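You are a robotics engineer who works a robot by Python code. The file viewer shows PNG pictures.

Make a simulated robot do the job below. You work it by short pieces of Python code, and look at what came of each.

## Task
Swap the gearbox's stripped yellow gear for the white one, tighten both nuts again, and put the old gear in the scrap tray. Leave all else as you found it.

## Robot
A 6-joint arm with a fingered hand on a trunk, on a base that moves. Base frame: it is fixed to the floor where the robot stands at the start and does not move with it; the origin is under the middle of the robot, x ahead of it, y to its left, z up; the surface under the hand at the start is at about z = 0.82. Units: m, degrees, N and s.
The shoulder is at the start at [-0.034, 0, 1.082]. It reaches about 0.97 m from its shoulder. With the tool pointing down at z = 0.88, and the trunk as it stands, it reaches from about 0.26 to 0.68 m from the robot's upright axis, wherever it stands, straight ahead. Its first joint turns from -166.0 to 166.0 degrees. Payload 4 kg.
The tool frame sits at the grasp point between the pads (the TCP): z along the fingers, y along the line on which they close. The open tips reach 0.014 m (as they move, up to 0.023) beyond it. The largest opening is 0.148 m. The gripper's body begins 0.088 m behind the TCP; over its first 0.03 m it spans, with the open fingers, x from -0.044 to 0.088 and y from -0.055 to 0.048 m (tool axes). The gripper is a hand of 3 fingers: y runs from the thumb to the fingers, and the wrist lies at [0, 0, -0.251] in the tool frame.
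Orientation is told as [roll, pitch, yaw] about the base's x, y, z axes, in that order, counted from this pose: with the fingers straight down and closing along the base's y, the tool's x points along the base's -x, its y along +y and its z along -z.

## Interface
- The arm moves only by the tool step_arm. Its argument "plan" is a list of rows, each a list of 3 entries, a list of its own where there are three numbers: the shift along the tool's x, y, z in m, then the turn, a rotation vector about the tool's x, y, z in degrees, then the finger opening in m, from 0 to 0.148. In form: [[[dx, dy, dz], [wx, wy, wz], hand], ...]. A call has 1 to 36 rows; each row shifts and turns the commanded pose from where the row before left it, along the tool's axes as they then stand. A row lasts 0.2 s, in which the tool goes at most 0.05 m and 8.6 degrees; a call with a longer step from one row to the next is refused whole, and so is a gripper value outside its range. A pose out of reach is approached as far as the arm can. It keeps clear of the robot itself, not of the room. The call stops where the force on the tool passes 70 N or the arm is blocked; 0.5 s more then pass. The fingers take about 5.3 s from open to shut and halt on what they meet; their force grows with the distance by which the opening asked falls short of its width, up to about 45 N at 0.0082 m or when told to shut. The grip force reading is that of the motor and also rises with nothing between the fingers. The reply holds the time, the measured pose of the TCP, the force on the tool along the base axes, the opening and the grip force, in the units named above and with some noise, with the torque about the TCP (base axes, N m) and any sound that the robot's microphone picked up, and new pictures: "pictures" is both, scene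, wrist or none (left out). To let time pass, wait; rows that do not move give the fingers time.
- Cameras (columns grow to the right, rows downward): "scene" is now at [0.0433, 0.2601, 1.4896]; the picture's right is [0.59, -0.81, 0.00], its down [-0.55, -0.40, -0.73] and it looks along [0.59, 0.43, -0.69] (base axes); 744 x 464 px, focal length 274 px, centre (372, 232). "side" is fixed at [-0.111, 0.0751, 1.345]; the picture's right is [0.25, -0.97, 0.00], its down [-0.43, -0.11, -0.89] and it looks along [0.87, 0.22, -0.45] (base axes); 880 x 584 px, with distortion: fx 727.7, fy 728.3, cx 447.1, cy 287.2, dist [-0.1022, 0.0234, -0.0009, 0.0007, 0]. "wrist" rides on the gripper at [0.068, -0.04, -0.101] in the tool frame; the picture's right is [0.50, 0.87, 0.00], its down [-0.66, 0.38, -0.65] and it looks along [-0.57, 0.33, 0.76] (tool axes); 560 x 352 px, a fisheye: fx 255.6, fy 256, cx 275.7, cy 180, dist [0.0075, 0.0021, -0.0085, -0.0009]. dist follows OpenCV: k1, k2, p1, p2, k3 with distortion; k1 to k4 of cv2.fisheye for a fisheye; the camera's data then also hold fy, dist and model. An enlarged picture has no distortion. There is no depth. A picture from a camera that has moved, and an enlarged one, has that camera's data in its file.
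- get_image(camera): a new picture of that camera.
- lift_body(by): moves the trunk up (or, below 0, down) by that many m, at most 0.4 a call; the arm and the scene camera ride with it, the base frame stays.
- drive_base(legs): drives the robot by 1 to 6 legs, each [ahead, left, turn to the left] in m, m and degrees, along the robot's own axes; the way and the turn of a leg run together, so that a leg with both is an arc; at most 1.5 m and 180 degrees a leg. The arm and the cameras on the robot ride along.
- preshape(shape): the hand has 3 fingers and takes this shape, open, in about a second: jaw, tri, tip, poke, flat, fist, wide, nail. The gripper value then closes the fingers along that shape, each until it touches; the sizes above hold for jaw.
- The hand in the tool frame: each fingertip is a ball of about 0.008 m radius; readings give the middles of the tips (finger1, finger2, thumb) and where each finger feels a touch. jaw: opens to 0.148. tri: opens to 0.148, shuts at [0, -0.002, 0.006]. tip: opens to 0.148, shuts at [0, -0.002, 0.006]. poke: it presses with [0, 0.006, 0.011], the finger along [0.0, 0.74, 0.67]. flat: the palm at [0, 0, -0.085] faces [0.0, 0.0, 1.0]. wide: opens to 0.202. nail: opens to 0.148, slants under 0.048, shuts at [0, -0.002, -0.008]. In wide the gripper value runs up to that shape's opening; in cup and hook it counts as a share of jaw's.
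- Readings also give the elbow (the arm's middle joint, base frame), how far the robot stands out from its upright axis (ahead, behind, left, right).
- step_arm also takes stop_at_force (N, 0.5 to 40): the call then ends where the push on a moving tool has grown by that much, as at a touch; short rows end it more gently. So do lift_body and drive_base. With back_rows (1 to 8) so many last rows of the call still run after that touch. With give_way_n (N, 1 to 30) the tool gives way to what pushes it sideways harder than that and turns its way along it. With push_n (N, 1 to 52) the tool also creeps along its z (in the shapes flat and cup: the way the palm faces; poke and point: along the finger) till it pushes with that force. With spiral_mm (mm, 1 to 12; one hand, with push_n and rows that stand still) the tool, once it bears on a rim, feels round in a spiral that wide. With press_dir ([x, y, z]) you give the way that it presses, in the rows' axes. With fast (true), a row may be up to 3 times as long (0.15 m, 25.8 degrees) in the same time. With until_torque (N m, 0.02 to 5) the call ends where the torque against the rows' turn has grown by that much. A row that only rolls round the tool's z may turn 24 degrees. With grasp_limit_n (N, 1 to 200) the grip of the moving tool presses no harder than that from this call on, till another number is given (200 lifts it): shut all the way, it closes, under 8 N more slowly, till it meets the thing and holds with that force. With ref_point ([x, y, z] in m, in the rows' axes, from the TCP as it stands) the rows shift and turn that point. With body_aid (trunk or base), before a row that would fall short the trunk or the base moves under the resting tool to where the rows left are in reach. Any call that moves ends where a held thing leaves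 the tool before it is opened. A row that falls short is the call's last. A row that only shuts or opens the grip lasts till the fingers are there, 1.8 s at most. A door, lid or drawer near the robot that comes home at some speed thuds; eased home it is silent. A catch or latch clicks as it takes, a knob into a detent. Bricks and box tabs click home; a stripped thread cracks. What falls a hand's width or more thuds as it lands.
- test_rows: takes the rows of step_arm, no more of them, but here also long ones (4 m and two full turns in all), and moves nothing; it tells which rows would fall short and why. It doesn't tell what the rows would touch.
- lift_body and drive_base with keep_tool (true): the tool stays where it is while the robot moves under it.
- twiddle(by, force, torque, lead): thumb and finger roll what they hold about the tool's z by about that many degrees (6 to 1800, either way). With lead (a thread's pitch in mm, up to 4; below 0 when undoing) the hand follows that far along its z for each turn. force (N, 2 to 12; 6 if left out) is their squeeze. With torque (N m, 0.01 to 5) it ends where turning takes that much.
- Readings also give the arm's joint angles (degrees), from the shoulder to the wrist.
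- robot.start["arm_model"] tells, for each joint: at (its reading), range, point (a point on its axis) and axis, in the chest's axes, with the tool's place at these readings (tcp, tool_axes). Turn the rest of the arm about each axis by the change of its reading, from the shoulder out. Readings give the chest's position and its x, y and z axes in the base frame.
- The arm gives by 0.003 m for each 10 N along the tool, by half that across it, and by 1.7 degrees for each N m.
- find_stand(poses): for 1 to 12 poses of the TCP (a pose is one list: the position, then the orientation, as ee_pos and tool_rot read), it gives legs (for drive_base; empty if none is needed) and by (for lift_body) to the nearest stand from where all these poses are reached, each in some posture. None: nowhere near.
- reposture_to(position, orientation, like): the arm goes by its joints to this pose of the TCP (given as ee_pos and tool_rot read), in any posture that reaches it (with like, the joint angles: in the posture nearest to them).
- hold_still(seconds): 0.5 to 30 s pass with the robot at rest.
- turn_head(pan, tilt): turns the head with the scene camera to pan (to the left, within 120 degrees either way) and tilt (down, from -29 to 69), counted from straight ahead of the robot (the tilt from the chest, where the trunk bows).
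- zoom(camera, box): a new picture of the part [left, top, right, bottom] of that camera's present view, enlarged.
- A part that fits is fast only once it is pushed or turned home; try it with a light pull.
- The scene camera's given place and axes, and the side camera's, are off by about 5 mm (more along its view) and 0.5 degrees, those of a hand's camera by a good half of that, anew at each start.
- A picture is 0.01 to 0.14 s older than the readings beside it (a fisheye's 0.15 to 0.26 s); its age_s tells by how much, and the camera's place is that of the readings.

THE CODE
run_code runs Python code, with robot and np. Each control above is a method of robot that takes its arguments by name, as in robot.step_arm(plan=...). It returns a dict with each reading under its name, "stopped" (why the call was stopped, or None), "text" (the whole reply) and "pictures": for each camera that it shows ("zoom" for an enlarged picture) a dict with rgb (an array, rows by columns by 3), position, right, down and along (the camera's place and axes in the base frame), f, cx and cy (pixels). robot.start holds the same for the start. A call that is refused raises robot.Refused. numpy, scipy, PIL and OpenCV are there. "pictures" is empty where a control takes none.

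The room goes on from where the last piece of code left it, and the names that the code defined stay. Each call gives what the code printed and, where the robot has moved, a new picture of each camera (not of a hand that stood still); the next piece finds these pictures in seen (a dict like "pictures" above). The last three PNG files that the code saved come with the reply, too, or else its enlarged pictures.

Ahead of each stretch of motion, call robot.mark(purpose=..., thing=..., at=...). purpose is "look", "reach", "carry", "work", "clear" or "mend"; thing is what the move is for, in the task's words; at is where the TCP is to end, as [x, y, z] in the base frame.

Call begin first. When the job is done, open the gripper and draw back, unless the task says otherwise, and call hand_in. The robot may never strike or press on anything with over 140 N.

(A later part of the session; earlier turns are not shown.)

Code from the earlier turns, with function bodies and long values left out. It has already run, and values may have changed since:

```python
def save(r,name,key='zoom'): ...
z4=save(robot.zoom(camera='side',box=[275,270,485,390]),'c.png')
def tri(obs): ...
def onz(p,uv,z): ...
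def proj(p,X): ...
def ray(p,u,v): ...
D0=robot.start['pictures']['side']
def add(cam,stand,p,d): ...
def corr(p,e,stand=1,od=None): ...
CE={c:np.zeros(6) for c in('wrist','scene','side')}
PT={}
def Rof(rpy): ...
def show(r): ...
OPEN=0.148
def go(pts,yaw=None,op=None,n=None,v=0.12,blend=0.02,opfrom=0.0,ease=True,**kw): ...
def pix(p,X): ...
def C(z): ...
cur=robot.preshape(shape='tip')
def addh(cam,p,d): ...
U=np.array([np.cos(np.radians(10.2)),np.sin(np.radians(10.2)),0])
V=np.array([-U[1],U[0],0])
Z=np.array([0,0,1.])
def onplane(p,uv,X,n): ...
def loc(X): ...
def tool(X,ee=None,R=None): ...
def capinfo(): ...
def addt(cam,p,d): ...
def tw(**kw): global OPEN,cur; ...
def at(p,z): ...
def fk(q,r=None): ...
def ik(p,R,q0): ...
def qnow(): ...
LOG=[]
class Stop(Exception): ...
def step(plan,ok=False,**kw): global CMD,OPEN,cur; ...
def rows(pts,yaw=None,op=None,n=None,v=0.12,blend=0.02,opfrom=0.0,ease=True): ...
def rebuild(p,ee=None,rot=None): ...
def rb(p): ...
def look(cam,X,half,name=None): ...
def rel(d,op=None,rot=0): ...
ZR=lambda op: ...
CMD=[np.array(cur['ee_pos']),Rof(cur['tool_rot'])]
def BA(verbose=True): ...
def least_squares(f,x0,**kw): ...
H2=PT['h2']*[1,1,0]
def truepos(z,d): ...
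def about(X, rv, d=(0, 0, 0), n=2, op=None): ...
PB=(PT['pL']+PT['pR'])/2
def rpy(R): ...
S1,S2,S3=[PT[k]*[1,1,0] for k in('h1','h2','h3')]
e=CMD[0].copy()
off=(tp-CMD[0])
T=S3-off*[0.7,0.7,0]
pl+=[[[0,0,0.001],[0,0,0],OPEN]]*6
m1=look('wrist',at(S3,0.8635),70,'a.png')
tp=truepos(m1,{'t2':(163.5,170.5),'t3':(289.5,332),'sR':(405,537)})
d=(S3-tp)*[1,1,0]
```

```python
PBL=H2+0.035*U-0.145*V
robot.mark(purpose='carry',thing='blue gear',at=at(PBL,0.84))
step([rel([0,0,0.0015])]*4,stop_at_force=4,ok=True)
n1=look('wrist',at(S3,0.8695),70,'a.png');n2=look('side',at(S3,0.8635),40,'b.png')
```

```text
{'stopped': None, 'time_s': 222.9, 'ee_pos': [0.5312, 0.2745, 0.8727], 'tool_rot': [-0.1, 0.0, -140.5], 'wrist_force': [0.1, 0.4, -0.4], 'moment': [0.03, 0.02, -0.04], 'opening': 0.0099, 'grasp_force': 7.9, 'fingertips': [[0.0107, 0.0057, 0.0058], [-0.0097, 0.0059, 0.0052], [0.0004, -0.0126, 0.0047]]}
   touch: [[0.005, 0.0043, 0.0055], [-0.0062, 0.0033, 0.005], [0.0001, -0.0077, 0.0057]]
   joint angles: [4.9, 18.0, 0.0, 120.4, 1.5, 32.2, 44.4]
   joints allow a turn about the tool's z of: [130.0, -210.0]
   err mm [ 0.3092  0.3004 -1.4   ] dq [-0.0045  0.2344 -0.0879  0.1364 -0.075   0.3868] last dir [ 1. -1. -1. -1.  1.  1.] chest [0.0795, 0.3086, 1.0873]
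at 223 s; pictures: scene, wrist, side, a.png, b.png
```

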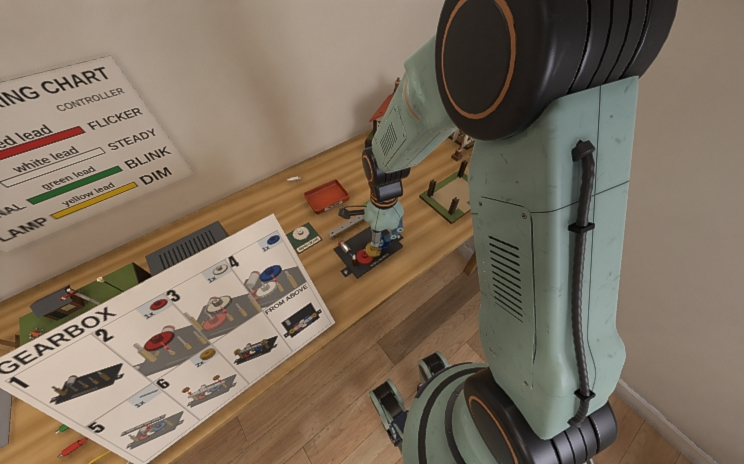

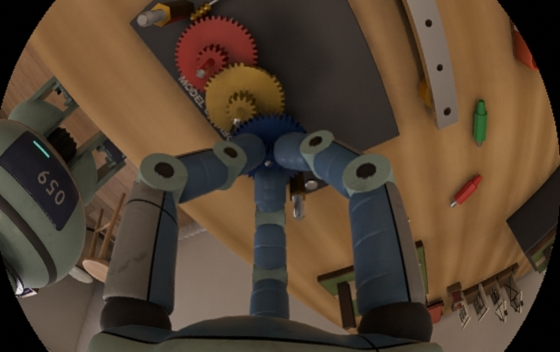

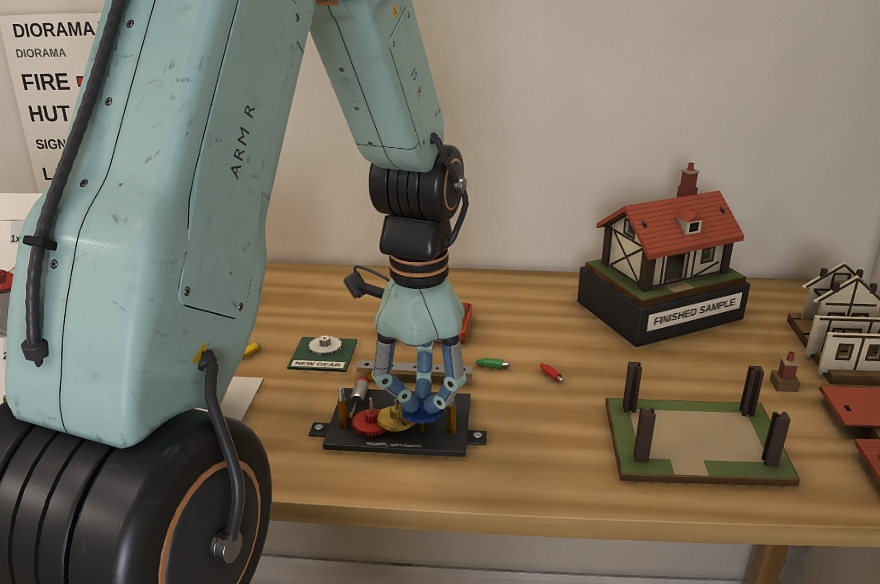

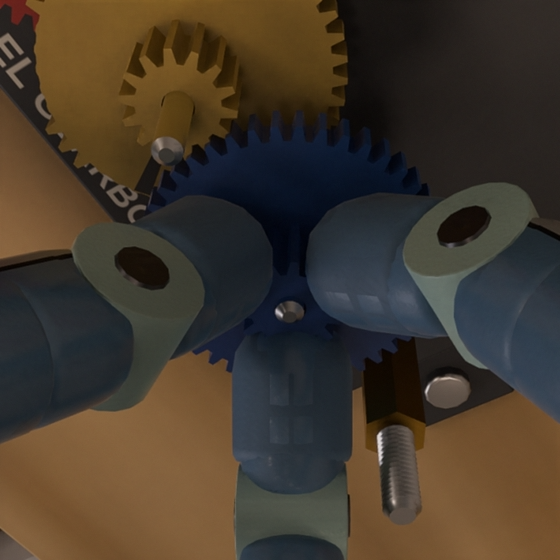

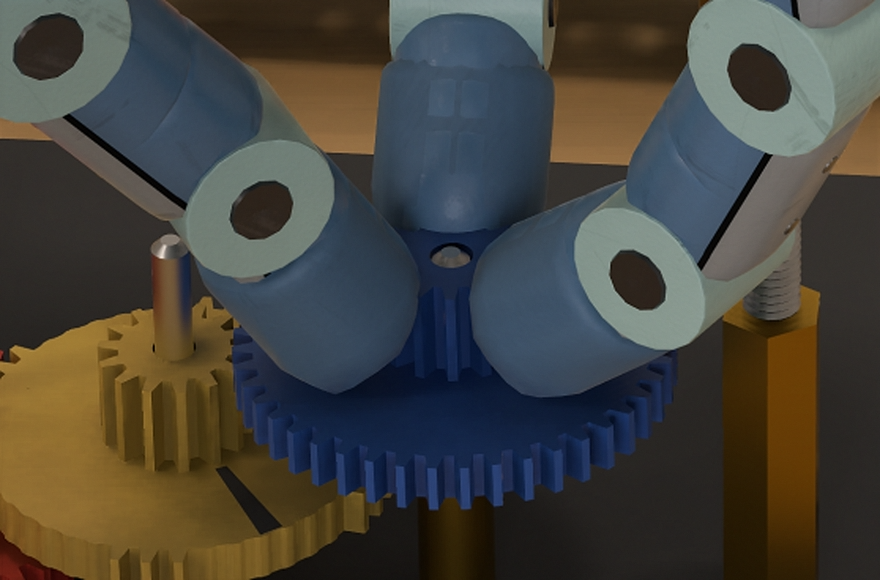

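```python
step([rel([0,0,0.002])]*9,stop_at_force=3,ok=True)
n1=look('wrist',np.array(cur['ee_pos'])-0.005*Z,70,'a.png');n2=look('side',at(S3,0.876),40,'b.png')
```

```text
{'stopped': None, 'time_s': 225.0, 'ee_pos': [0.5316, 0.2753, 0.8932], 'tool_rot': [-0.1, 0.0, -140.5], 'wrist_force': [0.3, 0.3, -0.1], 'moment': [0.01, 0.0, 0.01], 'opening': 0.0098, 'grasp_force': 7.9, 'fingertips': [[0.0099, 0.0054, 0.006], [-0.0112, 0.0065, 0.005], [-0.0009, -0.0123, 0.0061]]}
   touch: [[0.005, 0.0029, 0.0061], [-0.0056, 0.0027, 0.005], [0.0011, -0.0078, 0.0057]]
   joint angles: [4.9, 15.7, 0.0, 119.8, 1.4, 35.0, 44.5]
   joints allow a turn about the tool's z of: [130.0, -210.0]
   err mm [0.7092 1.1004 1.1   ] dq [-0.1161 -0.0365 -0.2103  0.0802  0.3159  0.5525] last dir [ 1. -1. -1. -1.  1.  1.] chest [0.0795, 0.3086, 1.0873]
at 225 s; pictures: scene, wrist, side, a.png, b.png
```

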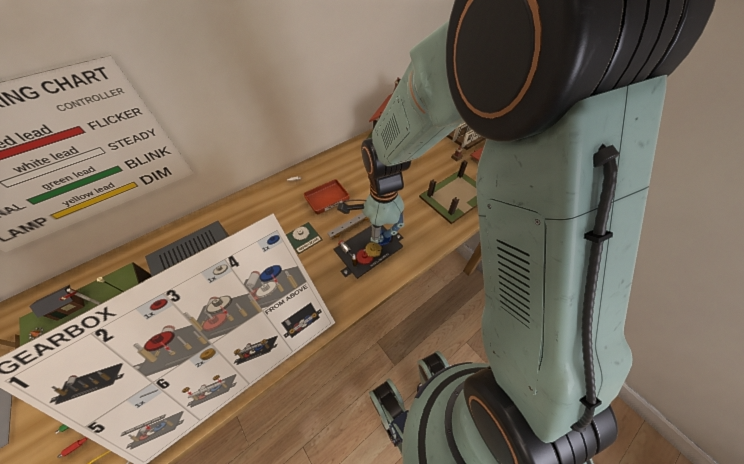

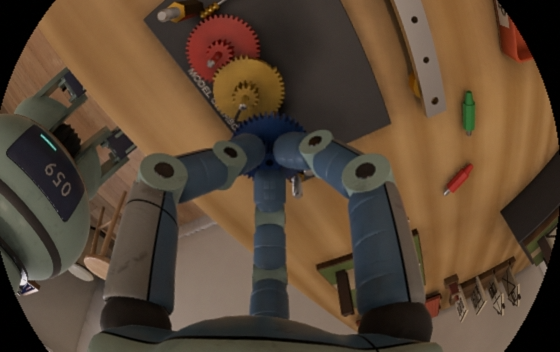

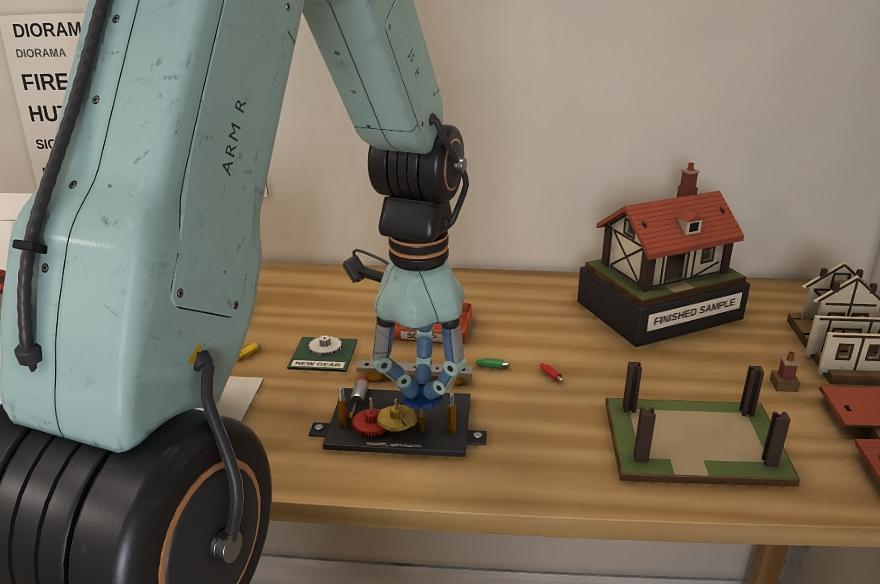

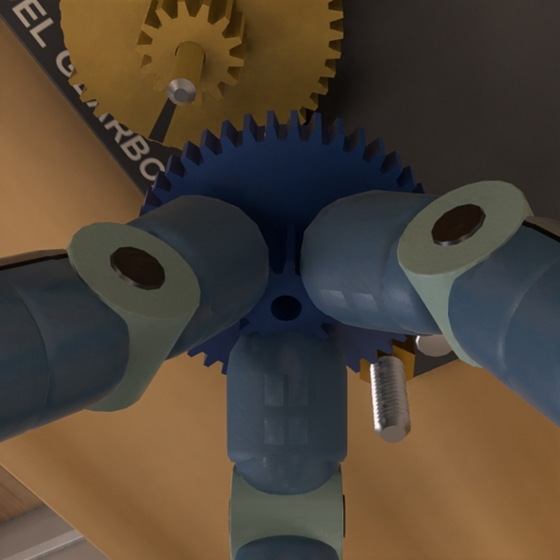

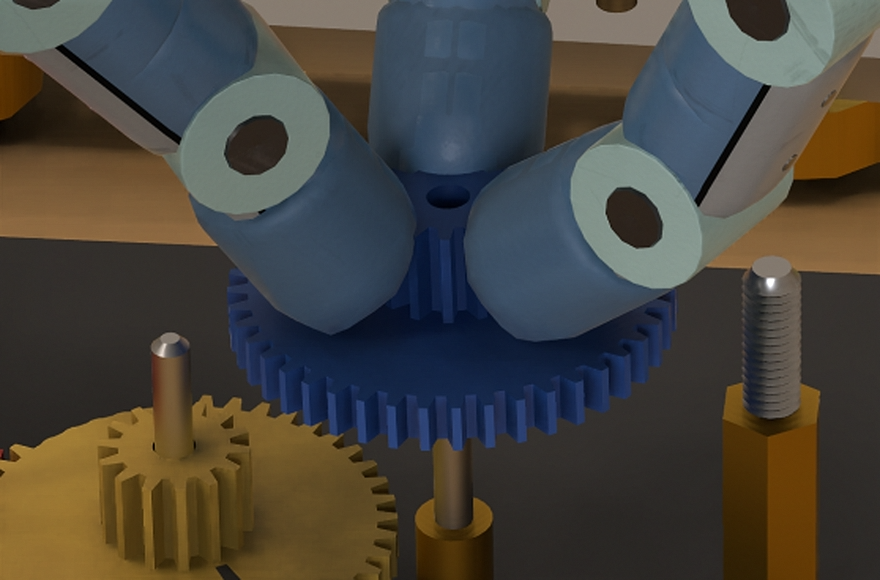

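```python
print(tri([(C(n1),(286,307.5)),(C(n2),(448,196.5))]))
go([at(CMD[0],0.925),at(PBL,0.915),at(PBL,0.847)],n=13,blend=0.03)
assert cur['grasp_force']>4 and cur['opening']>0.006
step([rel([0,0,-0.002])]*2+[rel([0,0,-0.001])]*7,stop_at_force=1.5,ok=True)
CMD[1]=Rof([0,0,-140])
o2=look('side',at(PBL,0.835),40,'b.png')
```

```text
(array([0.5312, 0.2748, 0.8884]), [0.7, 0.7])
{'stopped': None, 'time_s': 227.9, 'ee_pos': [0.5858, 0.169, 0.847], 'tool_rot': [-0.2, 0.0, -140.5], 'wrist_force': [0.7, -0.6, -0.1], 'moment': [-0.01, -0.02, -0.02], 'opening': 0.0098, 'grasp_force': 7.7, 'fingertips': [[0.0094, 0.0055, 0.0054], [-0.0112, 0.0065, 0.005], [-0.0009, -0.0123, 0.0061]]}
   touch: [[0.0051, 0.0031, 0.0065], [-0.0059, 0.0028, 0.0046], [-0.0001, -0.0073, 0.0066]]
   joint angles: [16.8, 29.0, 0.0, 105.6, 4.6, 36.6, 30.3]
   joints allow a turn about the tool's z of: [140.0, -200.0]
   err mm [-0.157   1.3992  0.    ] dq [-0.0947  0.0141 -0.0387  0.1418  0.1919  0.4808] last dir [-1.  1.  1.  1. -1. -1.] chest [0.0796, 0.3086, 1.0873]
{'stopped': "stopped in row 8: the force on the tool changed by as much as was asked; the commanded pose now lies on the row's line, as far along as the tool got", 'time_s': 230.0, 'ee_pos': [0.5874, 0.1695, 0.8393], 'tool_rot': [-0.1, 0.0, -140.5], 'wrist_force': [0.8, -0.5, 1.3], 'moment': [0.05, -0.01, 0.0], 'opening': 0.0099, 'grasp_force': 8.1, 'fingertips': [[0.0094, 0.0055, 0.0054], [-0.0112, 0.0065, 0.005], [-0.0001, -0.0119, 0.0052]]}
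   touch: [[0.005, 0.0033, 0.005], [-0.0059, 0.0038, 0.0048], [-0.0006, -0.0073, 0.0065]]
   joint angles: [16.8, 29.9, 0.0, 105.5, 4.7, 35.7, 30.2]
   joints allow a turn about the tool's z of: [140.0, -200.0]
   stopped in row 8: the force on the tool changed by as much as was asked; the commanded pose now lies on the row's line, as far along as the tool got
at 230 s; pictures: scene, wrist, side, b.png
```

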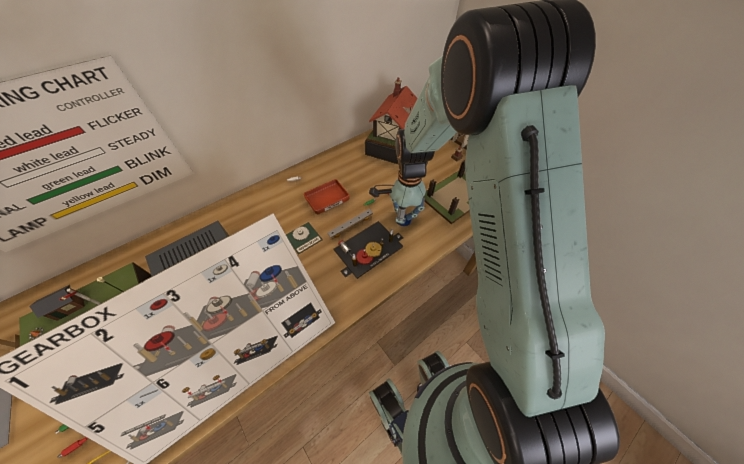

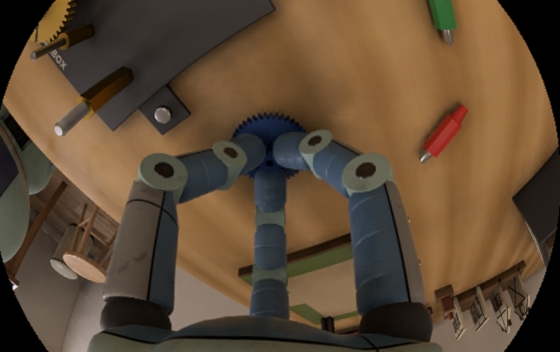

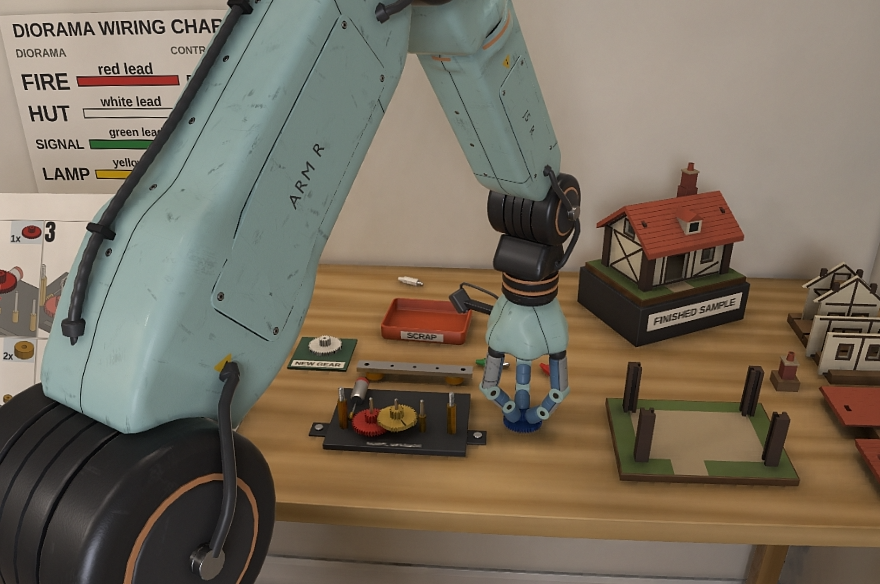

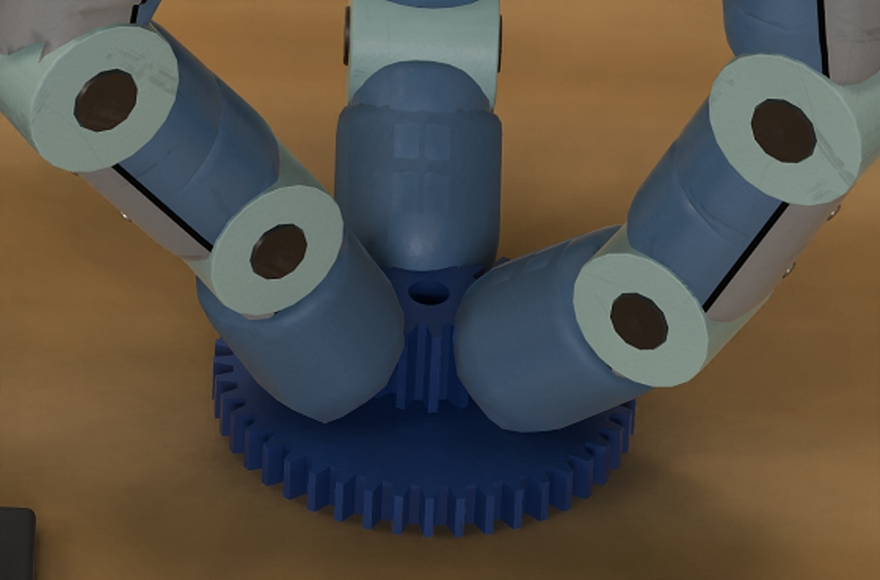

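```python
robot.mark(purpose='clear',thing='blue gear',at=at(CMD[0],0.87))
step([ZR(0.019),rel([0,0,0.001],0.019),rel([0,0,0.002],0.019)])
assert 'touch' not in cur['text']
robot.mark(purpose='reach',thing='yellow gear',at=at(S2,0.861))
go([at(CMD[0],0.922),at(S2,0.922),at(S2,0.888)],yaw=-140,n=12,blend=0.03)
m1=look('wrist',at(S2,0.8635),100,'a.png');o2=look('side',at(PBL,0.835),40,'b.png');o3=look('scene',at(PBL,0.835),30,'c.png')
```

```text
{'stopped': None, 'time_s': 231.7, 'ee_pos': [0.5865, 0.1683, 0.8419], 'tool_rot': [-0.1, 0.0, -140.5], 'wrist_force': [0.3, 0.5, 0.9], 'moment': [-0.02, 0.0, 0.02], 'opening': 0.0203, 'grasp_force': 0.1, 'fingertips': [[0.0142, 0.0072, 0.0055], [-0.0155, 0.0089, 0.005], [0.0001, -0.0168, 0.0055]]}
   joint angles: [16.8, 29.6, 0.0, 105.4, 4.6, 36.0, 30.2]
   joints allow a turn about the tool's z of: [140.0, -200.0]
   err mm [-0.9 -1.2 -0.4] dq [0.1905 0.0373 0.0377 0.1436 0.0224 0.1924] last dir [ 1. -1. -1. -1.  1.  1.] chest [0.0796, 0.3086, 1.0873]
{'stopped': None, 'time_s': 234.5, 'ee_pos': [0.5242, 0.3038, 0.8889], 'tool_rot': [-0.1, 0.0, -140.5], 'wrist_force': [0.6, -0.2, 0.8], 'moment': [-0.02, 0.0, 0.0], 'opening': 0.0207, 'grasp_force': 0.1, 'fingertips': [[0.015, 0.0088, 0.0062], [-0.0155, 0.0089, 0.005], [0.0001, -0.0168, 0.0055]]}
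   joint angles: [0.9, 15.5, 0.0, 121.5, 0.3, 33.6, 49.4]
   joints allow a turn about the tool's z of: [120.0, -220.0]
   err mm [-1.6329 -0.3111  0.9   ] dq [ 0.0953 -0.2505  0.2362  0.165   0.0796  0.2687] last dir [-1.  1.  1.  1. -1.  1.] chest [0.0796, 0.3086, 1.0873]
at 235 s; pictures: scene, wrist, side, a.png, b.png, c.png
```

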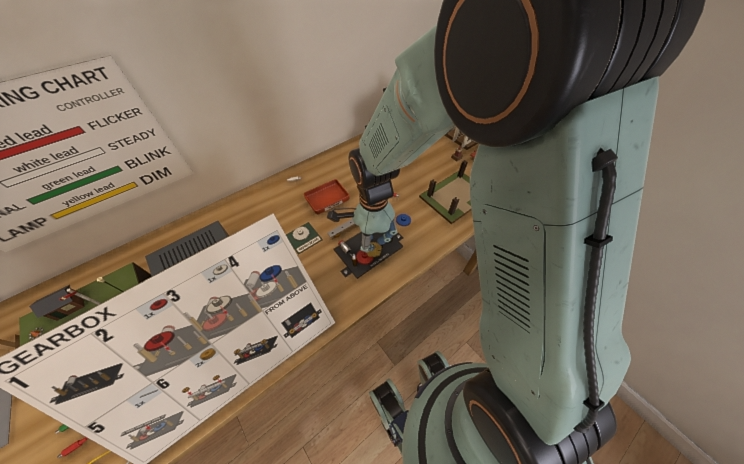

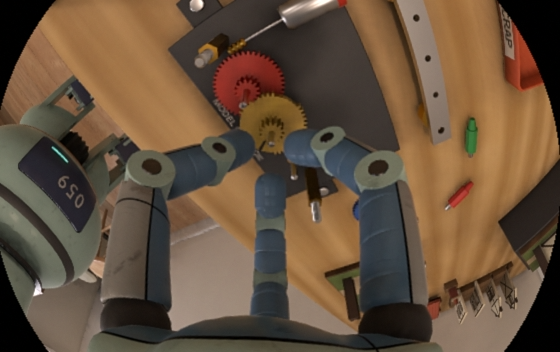

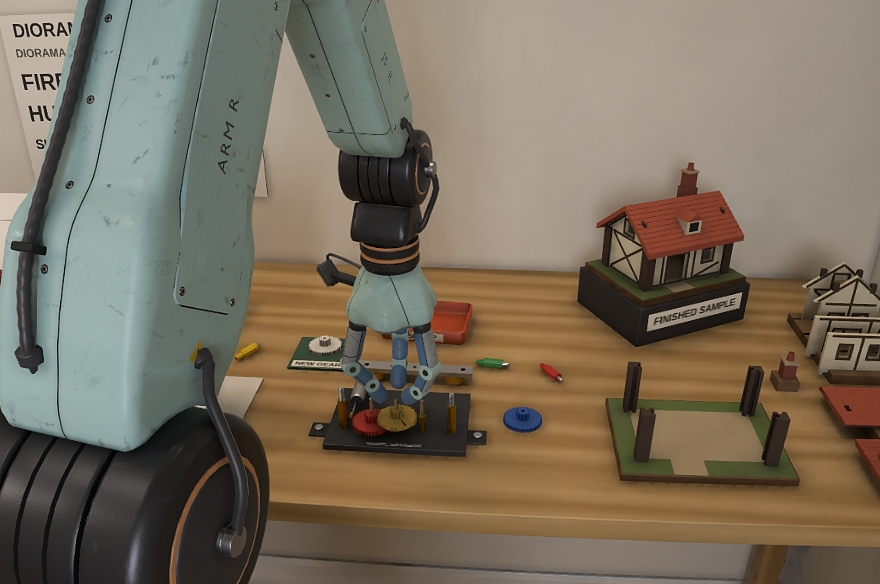

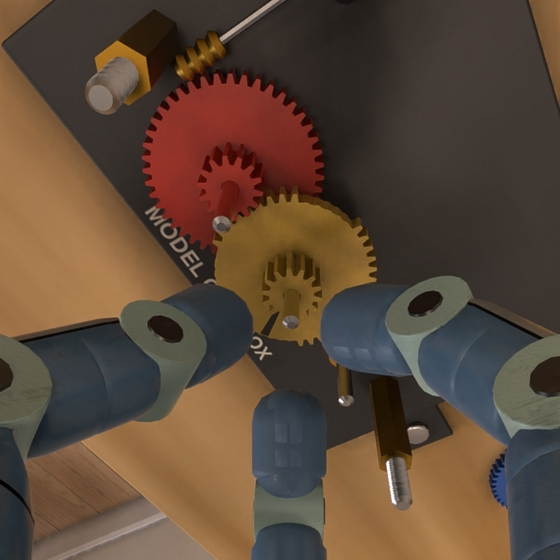

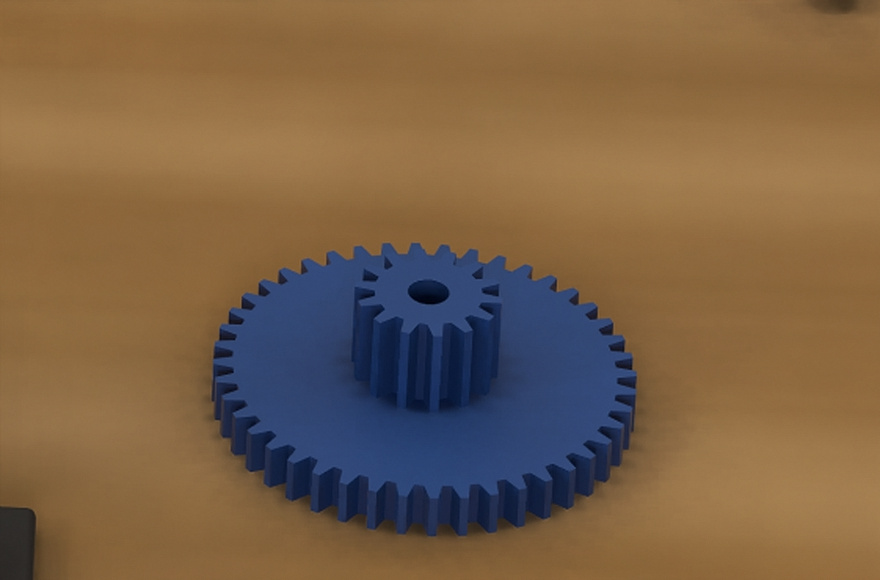

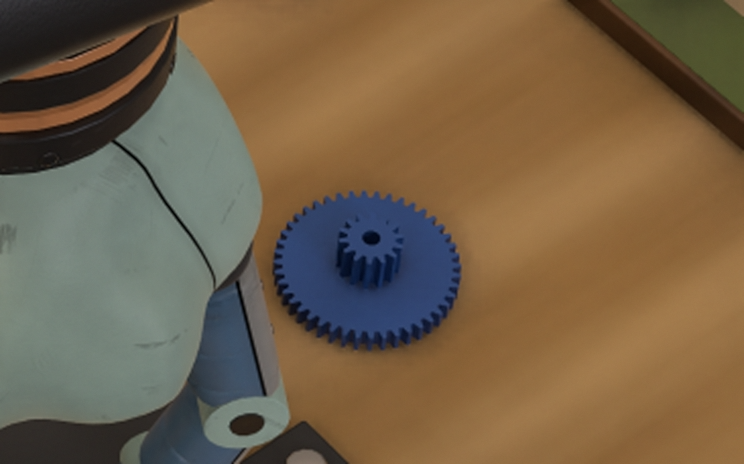

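```python
PT['B'],e_=tri([(C(o2),(428.5,291.5)),(C(o3),(371.5,238.5))]);print(PT['B'],e_)
tp=truepos(m1,{'t1':(221,226),'t2':(290.5,323),'t3':(346,401),'sR':(403,505),'sL':(100,97)})
off=(tp-CMD[0]);print(off)
T=S2-off*[0.7,0.7,0]
pl=rows([at(T,0.880),at(T,0.8645)],yaw=-140,n=5,ease=False)+[[[0,0,0.001],[0,0,0],OPEN]]*7
step(pl,stop_at_force=1.5,ok=True)
CMD[1]=Rof([0,0,-140])
m1=look('wrist',at(S2,0.8635),85,'a.png');m2=look('side',at(S2,0.856),40,'b.png')
```

```text
[0.5879 0.1691 0.8337] [0.1, 0.1]
true pos [0.5247 0.3044 0.8892] d [0.4728 0.5933 0.3099] [-0.0286 -0.0339 -0.1041] res 0.3464586062965278
[-0.0012  0.0003  0.0012]
{'stopped': "stopped in row 11: the force on the tool changed by as much as was asked; the commanded pose now lies on the row's line, as far along as the tool got", 'time_s': 237.1, 'ee_pos': [0.5256, 0.3033, 0.8615], 'tool_rot': [-0.1, 0.0, -140.5], 'wrist_force': [0.0, -0.7, 3.7], 'moment': [-0.01, -0.02, 0.0], 'opening': 0.0176, 'grasp_force': 0.0, 'fingertips': [[0.015, 0.0088, 0.0062], [-0.0149, 0.0092, 0.0067], [0.0004, -0.0168, 0.0054]]}
   touch: [[0.0131, 0.0079, 0.0151], [-0.0136, 0.0094, 0.0154], [0.0008, -0.0193, 0.0149]]
   joint angles: [1.0, 18.9, 0.0, 121.9, 0.3, 29.7, 49.3]
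   joints allow a turn about the tool's z of: [120.0, -220.0]
   stopped in row 11: the force on the tool changed by as much as was asked; the commanded pose now lies on the row's line, as far along as the tool got
at 237 s; pictures: scene, wrist, side, a.png, b.png
```

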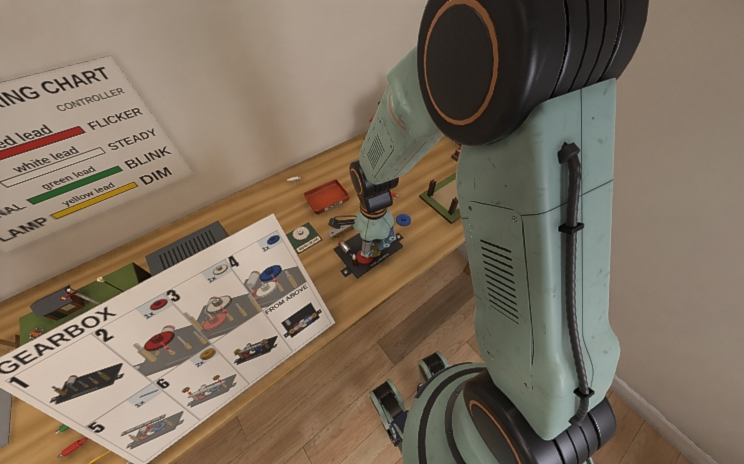

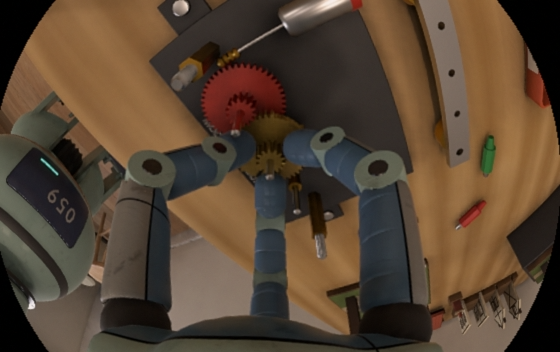

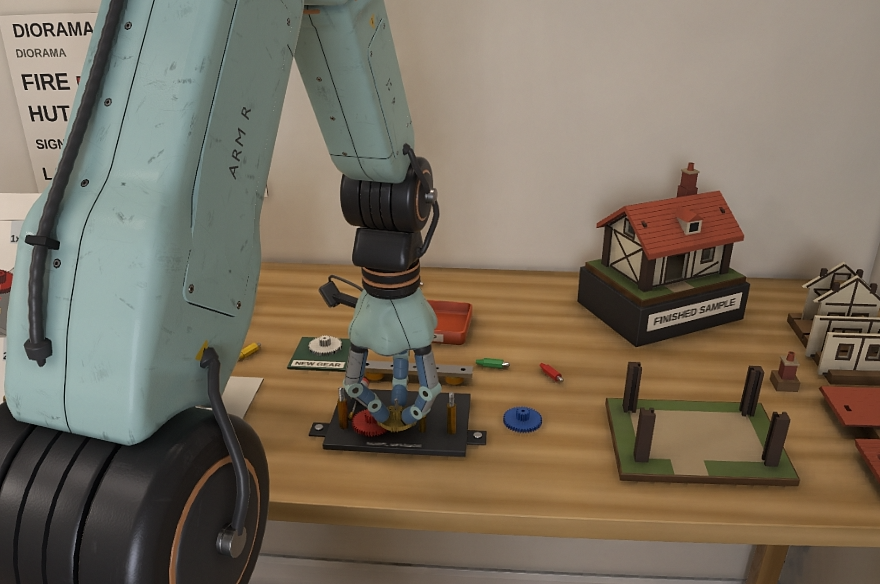

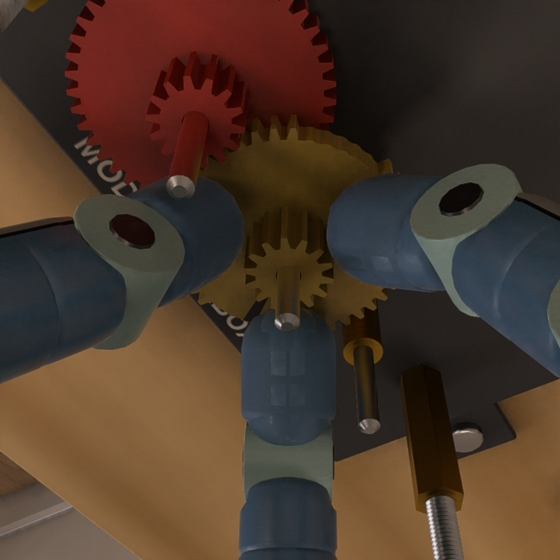

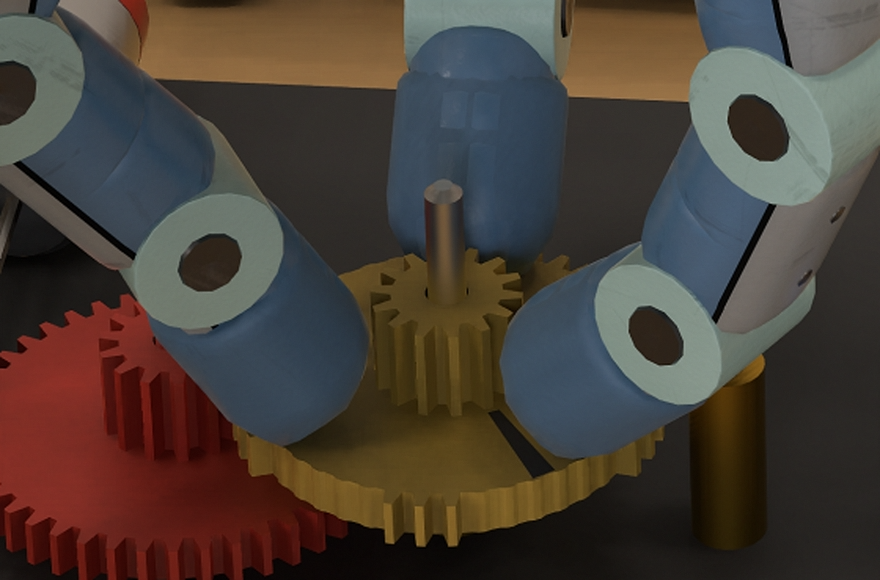

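```python
tp=truepos(m1,{'t1':(179.5,187.5),'t2':(287,322.5),'t3':(370,427.5)})
step([rel([0,0,0.0004],0.0),ZR(0.0),ZR(0.0),ZR(0.0)],grasp_limit_n=8)
assert cur['grasp_force']>4 and cur['opening']>0.006
robot.mark(purpose='carry',thing='yellow gear',at=[0.776,0.336,0.843])
step([rel([0,0,0.0015])]*2+[rel([0,0,0.0026])]*11,stop_at_force=4,ok=True)
n1=look('wrist',np.array(cur['ee_pos'])-0.005*Z,70,'a.png');n2=look('side',at(S2,0.876),40,'b.png');n3=look('scene',[0.776,0.336,0.83],40,'c.png')
```

```text
true pos [0.5249 0.3042 0.86  ] d [-0.7216  0.9069 -1.4753] [ 0.0231  0.0028 -0.0051] res 0.16678155163817357
{'stopped': None, 'time_s': 238.7, 'ee_pos': [0.5256, 0.3033, 0.8615], 'tool_rot': [-0.1, 0.0, -140.5], 'wrist_force': [-1.0, 0.3, 0.1], 'moment': [-0.02, -0.03, -0.03], 'opening': 0.0087, 'grasp_force': 8.0, 'fingertips': [[0.0111, 0.0067, 0.0054], [-0.0091, 0.0059, 0.0062], [0.0007, -0.0118, 0.0056]]}
   mean force: [-0.07, -0.17, 0.0]
   touch: [[0.0057, 0.0032, 0.0068], [-0.0052, 0.0037, 0.0061], [0.0005, -0.0055, 0.0061]]
   joint angles: [1.0, 18.9, 0.0, 122.0, 0.3, 29.7, 49.3]
   joints allow a turn about the tool's z of: [120.0, -220.0]
   err mm [ 0.   0.  -0.4] dq [ 0.0469  0.0794 -0.0492  0.1684  0.0351  0.3076] last dir [0. 0. 0. 0. 0. 0.] chest [0.0795, 0.3086, 1.0873]
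{'stopped': None, 'time_s': 241.7, 'ee_pos': [0.5254, 0.3032, 0.8926], 'tool_rot': [-0.1, 0.0, -140.5], 'wrist_force': [0.5, 0.4, 0.6], 'moment': [0.0, 0.03, -0.01], 'opening': 0.0089, 'grasp_force': 7.9, 'fingertips': [[0.0093, 0.0061, 0.0056], [-0.0091, 0.0059, 0.0062], [0.0007, -0.0118, 0.0056]]}
   touch: [[0.0053, 0.0038, 0.0059], [-0.0059, 0.0032, 0.0056], [0.001, -0.0068, 0.0059]]
   joint angles: [1.0, 15.0, 0.0, 121.2, 0.3, 34.4, 49.3]
   joints allow a turn about the tool's z of: [120.0, -220.0]
   err mm [-0.2 -0.1 -0.9] dq [ 0.062   0.119   0.0093  0.1533 -0.063   0.312 ] last dir [ 1. -1. -1. -1.  1.  1.] chest [0.0795, 0.3086, 1.0873]
at 242 s; pictures: scene, wrist, side, a.png, b.png, c.png
```

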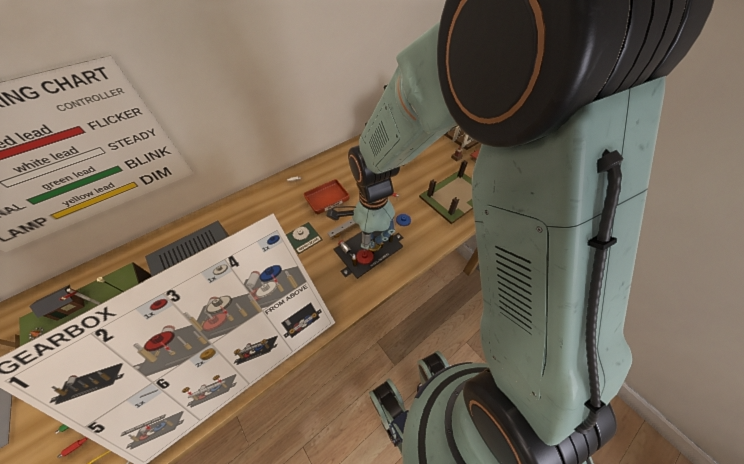

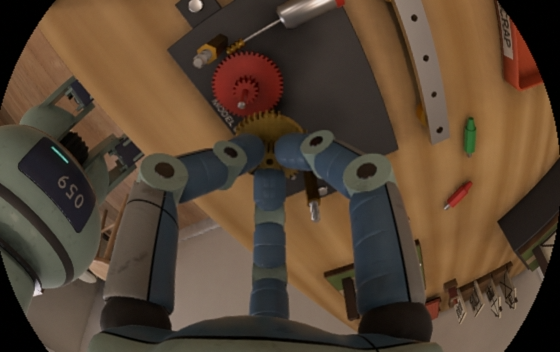

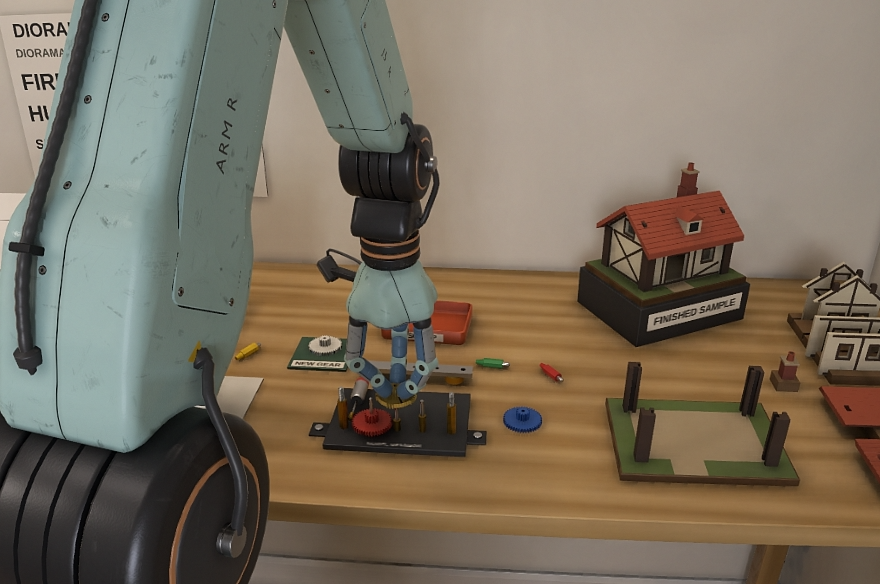

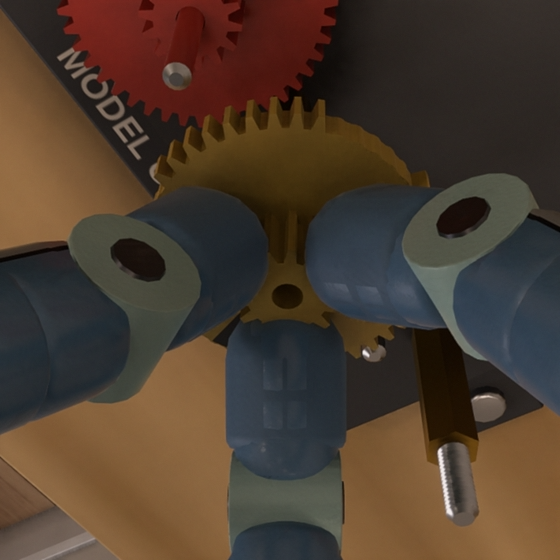

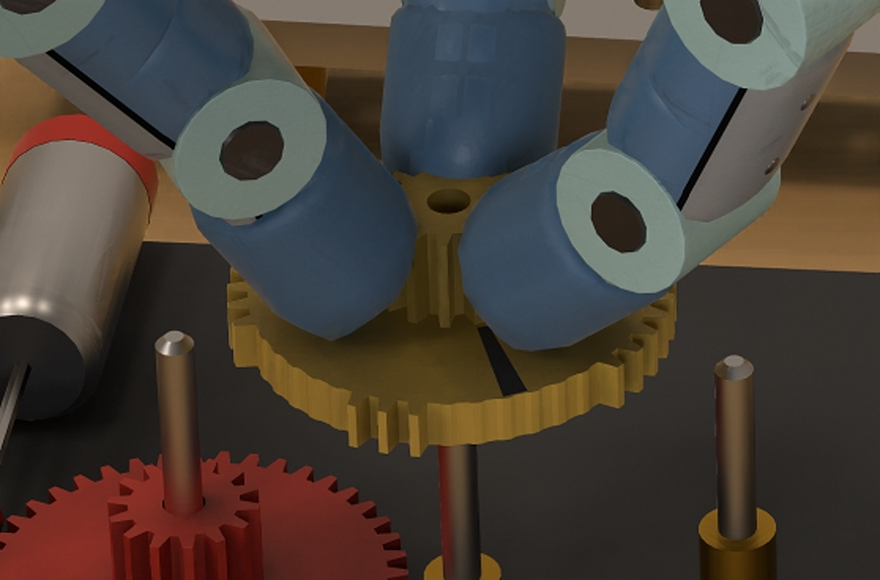

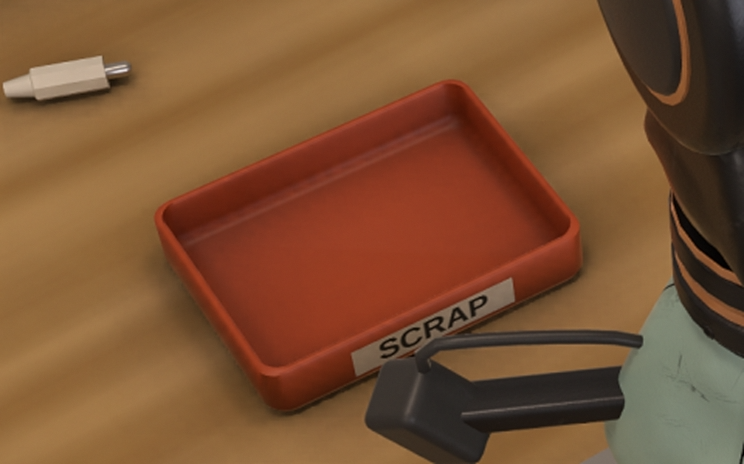

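```python
qz4=corr(z4,CE['side'])
TR=[tri([(qz4,a),(C(n3),b)]) for a,b in (((450,268),(268,373)),((793,297),(577,228)),((823,178),(452,81)),((507,155),(158,210)))]
for X,e_ in TR: print(X,loc(X),e_)
TC=np.mean([t[0] for t in TR],axis=0);print(TC,loc(TC))
print('yellow hole',tri([(C(n1),(287.5,295.5)),(C(n2),(448.5,201))]))
YREF=(n1,n2)
uf=min(loc(TR[0][0])[0],loc(TR[1][0])[0]);PY=H2+min(0.178,uf-0.034)*U+0.02*V;print(PY,loc(PY))
robot.mark(purpose='carry',thing='yellow gear',at=at(PY,0.84))
go([at(CMD[0],0.922),at(PY,0.905),at(PY,0.848)],n=13,blend=0.03)
assert cur['grasp_force']>4 and cur['opening']>0.006
step([rel([0,0,-0.0025])]*2+[rel([0,0,-0.001])]*7,stop_at_force=1.5,ok=True)
CMD[1]=Rof([0,0,-140])
o2=look('side',at(PY,0.835),50,'b.png')
```

```text
[0.7268 0.3928 0.8422] [0.2135 0.0517 0.8422] [0.3, 0.3]
[0.7408 0.2775 0.8394] [ 0.2069 -0.0643  0.8394] [0.4, 0.4]
[0.8254 0.287  0.8397] [ 0.2918 -0.0699  0.8397] [0.8, 0.8]
[0.8111 0.4005 0.8422] [0.2978 0.0444 0.8422] [0.2, 0.2]
[0.776  0.3395 0.8409] [ 0.2525 -0.0095  0.8409]
yellow hole (array([0.5255, 0.3033, 0.888 ]), [0.6, 0.6])
[0.6924 0.3544 0.    ] [0.1729 0.02   0.    ]
{'stopped': None, 'time_s': 244.7, 'ee_pos': [0.693, 0.3553, 0.8467], 'tool_rot': [-0.1, 0.0, -140.5], 'wrist_force': [0.5, 0.2, -0.6], 'moment': [0.02, 0.03, -0.03], 'opening': 0.0089, 'grasp_force': 8.4, 'fingertips': [[0.0104, 0.0058, 0.0056], [-0.0091, 0.0059, 0.0062], [0.0007, -0.0118, 0.0056]]}
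   touch: [[0.0068, 0.0028, 0.0056], [-0.0051, 0.0026, 0.0057], [-0.0004, -0.007, 0.0055]]
   joint angles: [-4.4, 38.7, 0.0, 84.5, -1.0, 47.4, 55.5]
   joints allow a turn about the tool's z of: [110.0, -220.0]
   err mm [ 0.5551  0.8895 -1.3   ] dq [-0.0467  0.2363 -0.2261  0.1014  0.0469  0.4778] last dir [ 1.  1.  1. -1. -1.  1.] chest [0.0795, 0.3086, 1.0873]
{'stopped': "stopped in row 6: the force on the tool changed by as much as was asked; the commanded pose now lies on the row's line, as far along as the tool got", 'time_s': 246.4, 'ee_pos': [0.692, 0.3548, 0.8402], 'tool_rot': [-0.1, 0.0, -140.5], 'wrist_force': [-0.5, -0.5, -0.1], 'moment': [0.03, 0.01, 0.01], 'opening': 0.0097, 'grasp_force': 8.1, 'fingertips': [[0.0108, 0.0053, 0.0046], [-0.0108, 0.0048, 0.0045], [0.0007, -0.0118, 0.0056]]}
   touch: [[0.0063, 0.0048, 0.0062], [-0.0064, 0.0017, 0.0055], [-0.0004, -0.0071, 0.0063]]
   joint angles: [-4.4, 39.4, 0.0, 84.4, -0.9, 46.7, 55.5]
   joints allow a turn about the tool's z of: [110.0, -220.0]
   stopped in row 6: the force on the tool changed by as much as was asked; the commanded pose now lies on the row's line, as far along as the tool got
at 246 s; pictures: scene, wrist, side, b.png
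```

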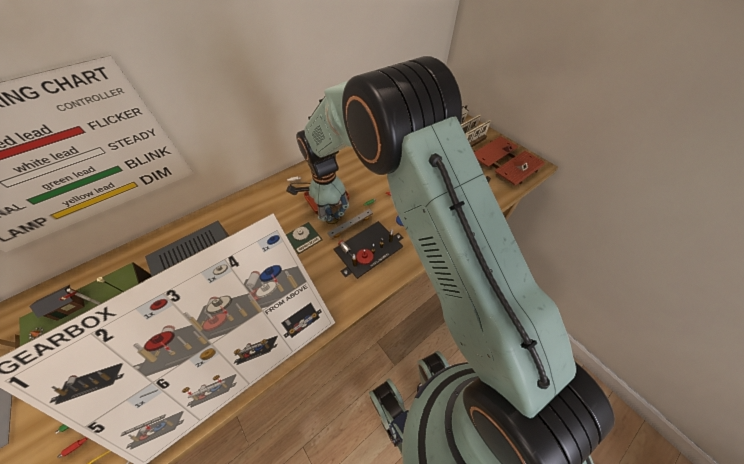

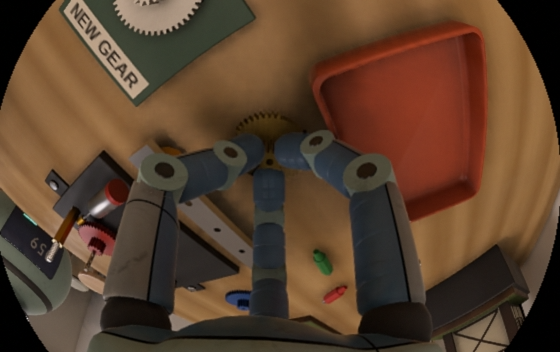

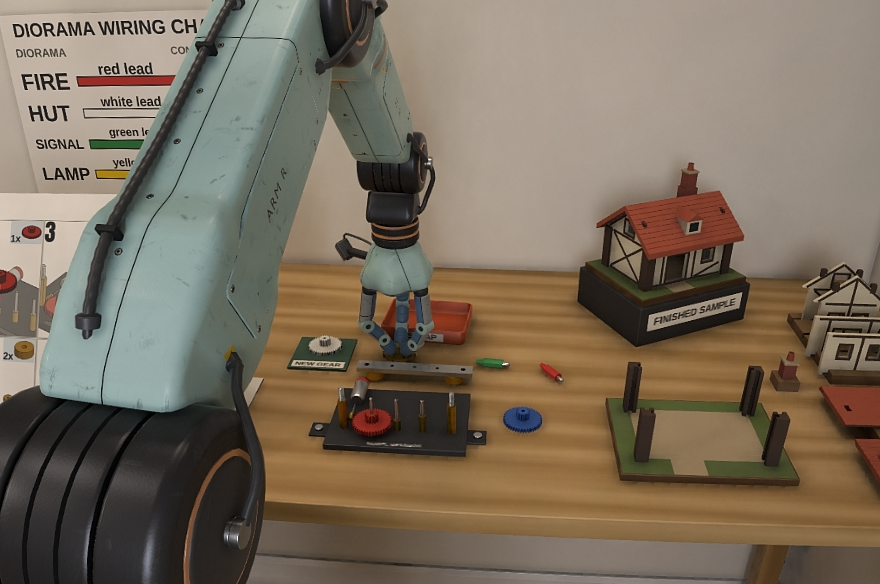

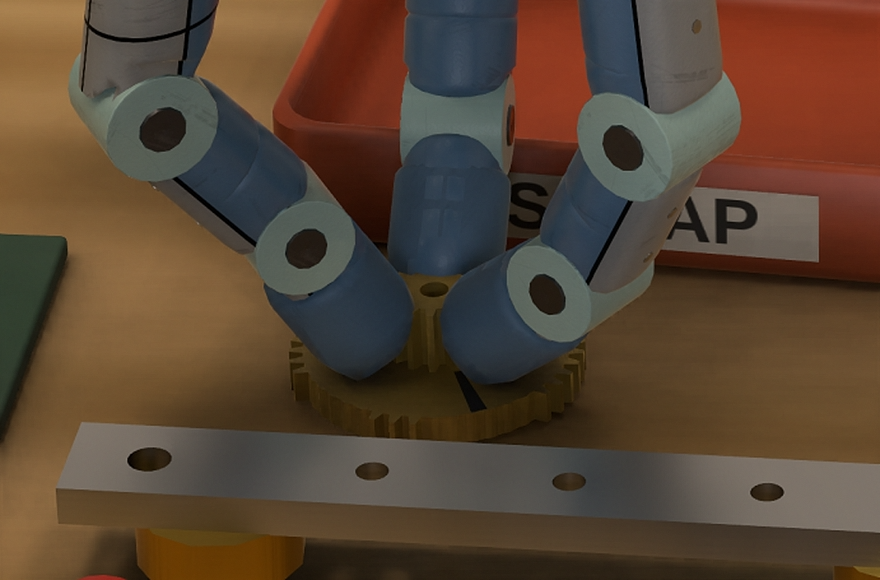

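```python
robot.mark(purpose='clear',thing='yellow gear',at=at(CMD[0],0.87))
step([ZR(0.016),rel([0,0,0.001],0.016),rel([0,0,0.002],0.016)])
assert cur['grasp_force']<1
WG=PT['W']*[1,1,0]
robot.mark(purpose='reach',thing='white gear',at=at(WG,0.843))
go([at(CMD[0],0.882),at(WG,0.882),at(WG,0.861)],yaw=-140,op=0.02,opfrom=0.3,n=9,blend=0.025)
m1=look('wrist',PT['W'],70,'a.png');m2=look('side',PT['W']+0.005*Z,40,'b.png');o2=look('side',at(PY,0.835),50,'c.png')
```

```text
{'stopped': None, 'time_s': 247.8, 'ee_pos': [0.6918, 0.3544, 0.8429], 'tool_rot': [-0.1, 0.0, -140.5], 'wrist_force': [0.3, -0.4, 0.5], 'moment': [-0.01, 0.0, -0.03], 'opening': 0.0158, 'grasp_force': 0.0, 'fingertips': [[0.0125, 0.0083, 0.0065], [-0.0129, 0.0065, 0.006], [-0.0001, -0.0155, 0.0062]]}
   joint angles: [-4.4, 39.2, 0.0, 84.4, -1.0, 47.0, 55.5]
   joints allow a turn about the tool's z of: [110.0, -220.0]
   err mm [-0.2 -0.4 -0.3] dq [ 0.0742  0.0304 -0.0039  0.1289  0.029   0.3392] last dir [-1. -1. -1.  1.  1. -1.] chest [0.0795, 0.3086, 1.0873]
{'stopped': None, 'time_s': 250.1, 'ee_pos': [0.6801, 0.4573, 0.8613], 'tool_rot': [-0.1, 0.0, -140.5], 'wrist_force': [-0.2, -0.5, 0.0], 'moment': [-0.03, -0.03, -0.02], 'opening': 0.0201, 'grasp_force': 0.0, 'fingertips': [[0.0154, 0.0091, 0.0058], [-0.0148, 0.0082, 0.0058], [0.0006, -0.0183, 0.0062]]}
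   joint angles: [-14.8, 38.3, 0.0, 82.9, -3.1, 49.7, 67.2]
   joints allow a turn about the tool's z of: [100.0, -240.0]
   err mm [ 1.4935 -1.6792  0.3   ] dq [ 0.2369  0.1236 -0.3329  0.1795  0.2367  0.1414] last dir [-1.  1.  1. -1. -1.  1.] chest [0.0795, 0.3086, 1.0873]
at 250 s; pictures: scene, wrist, side, a.png, b.png, c.png
```

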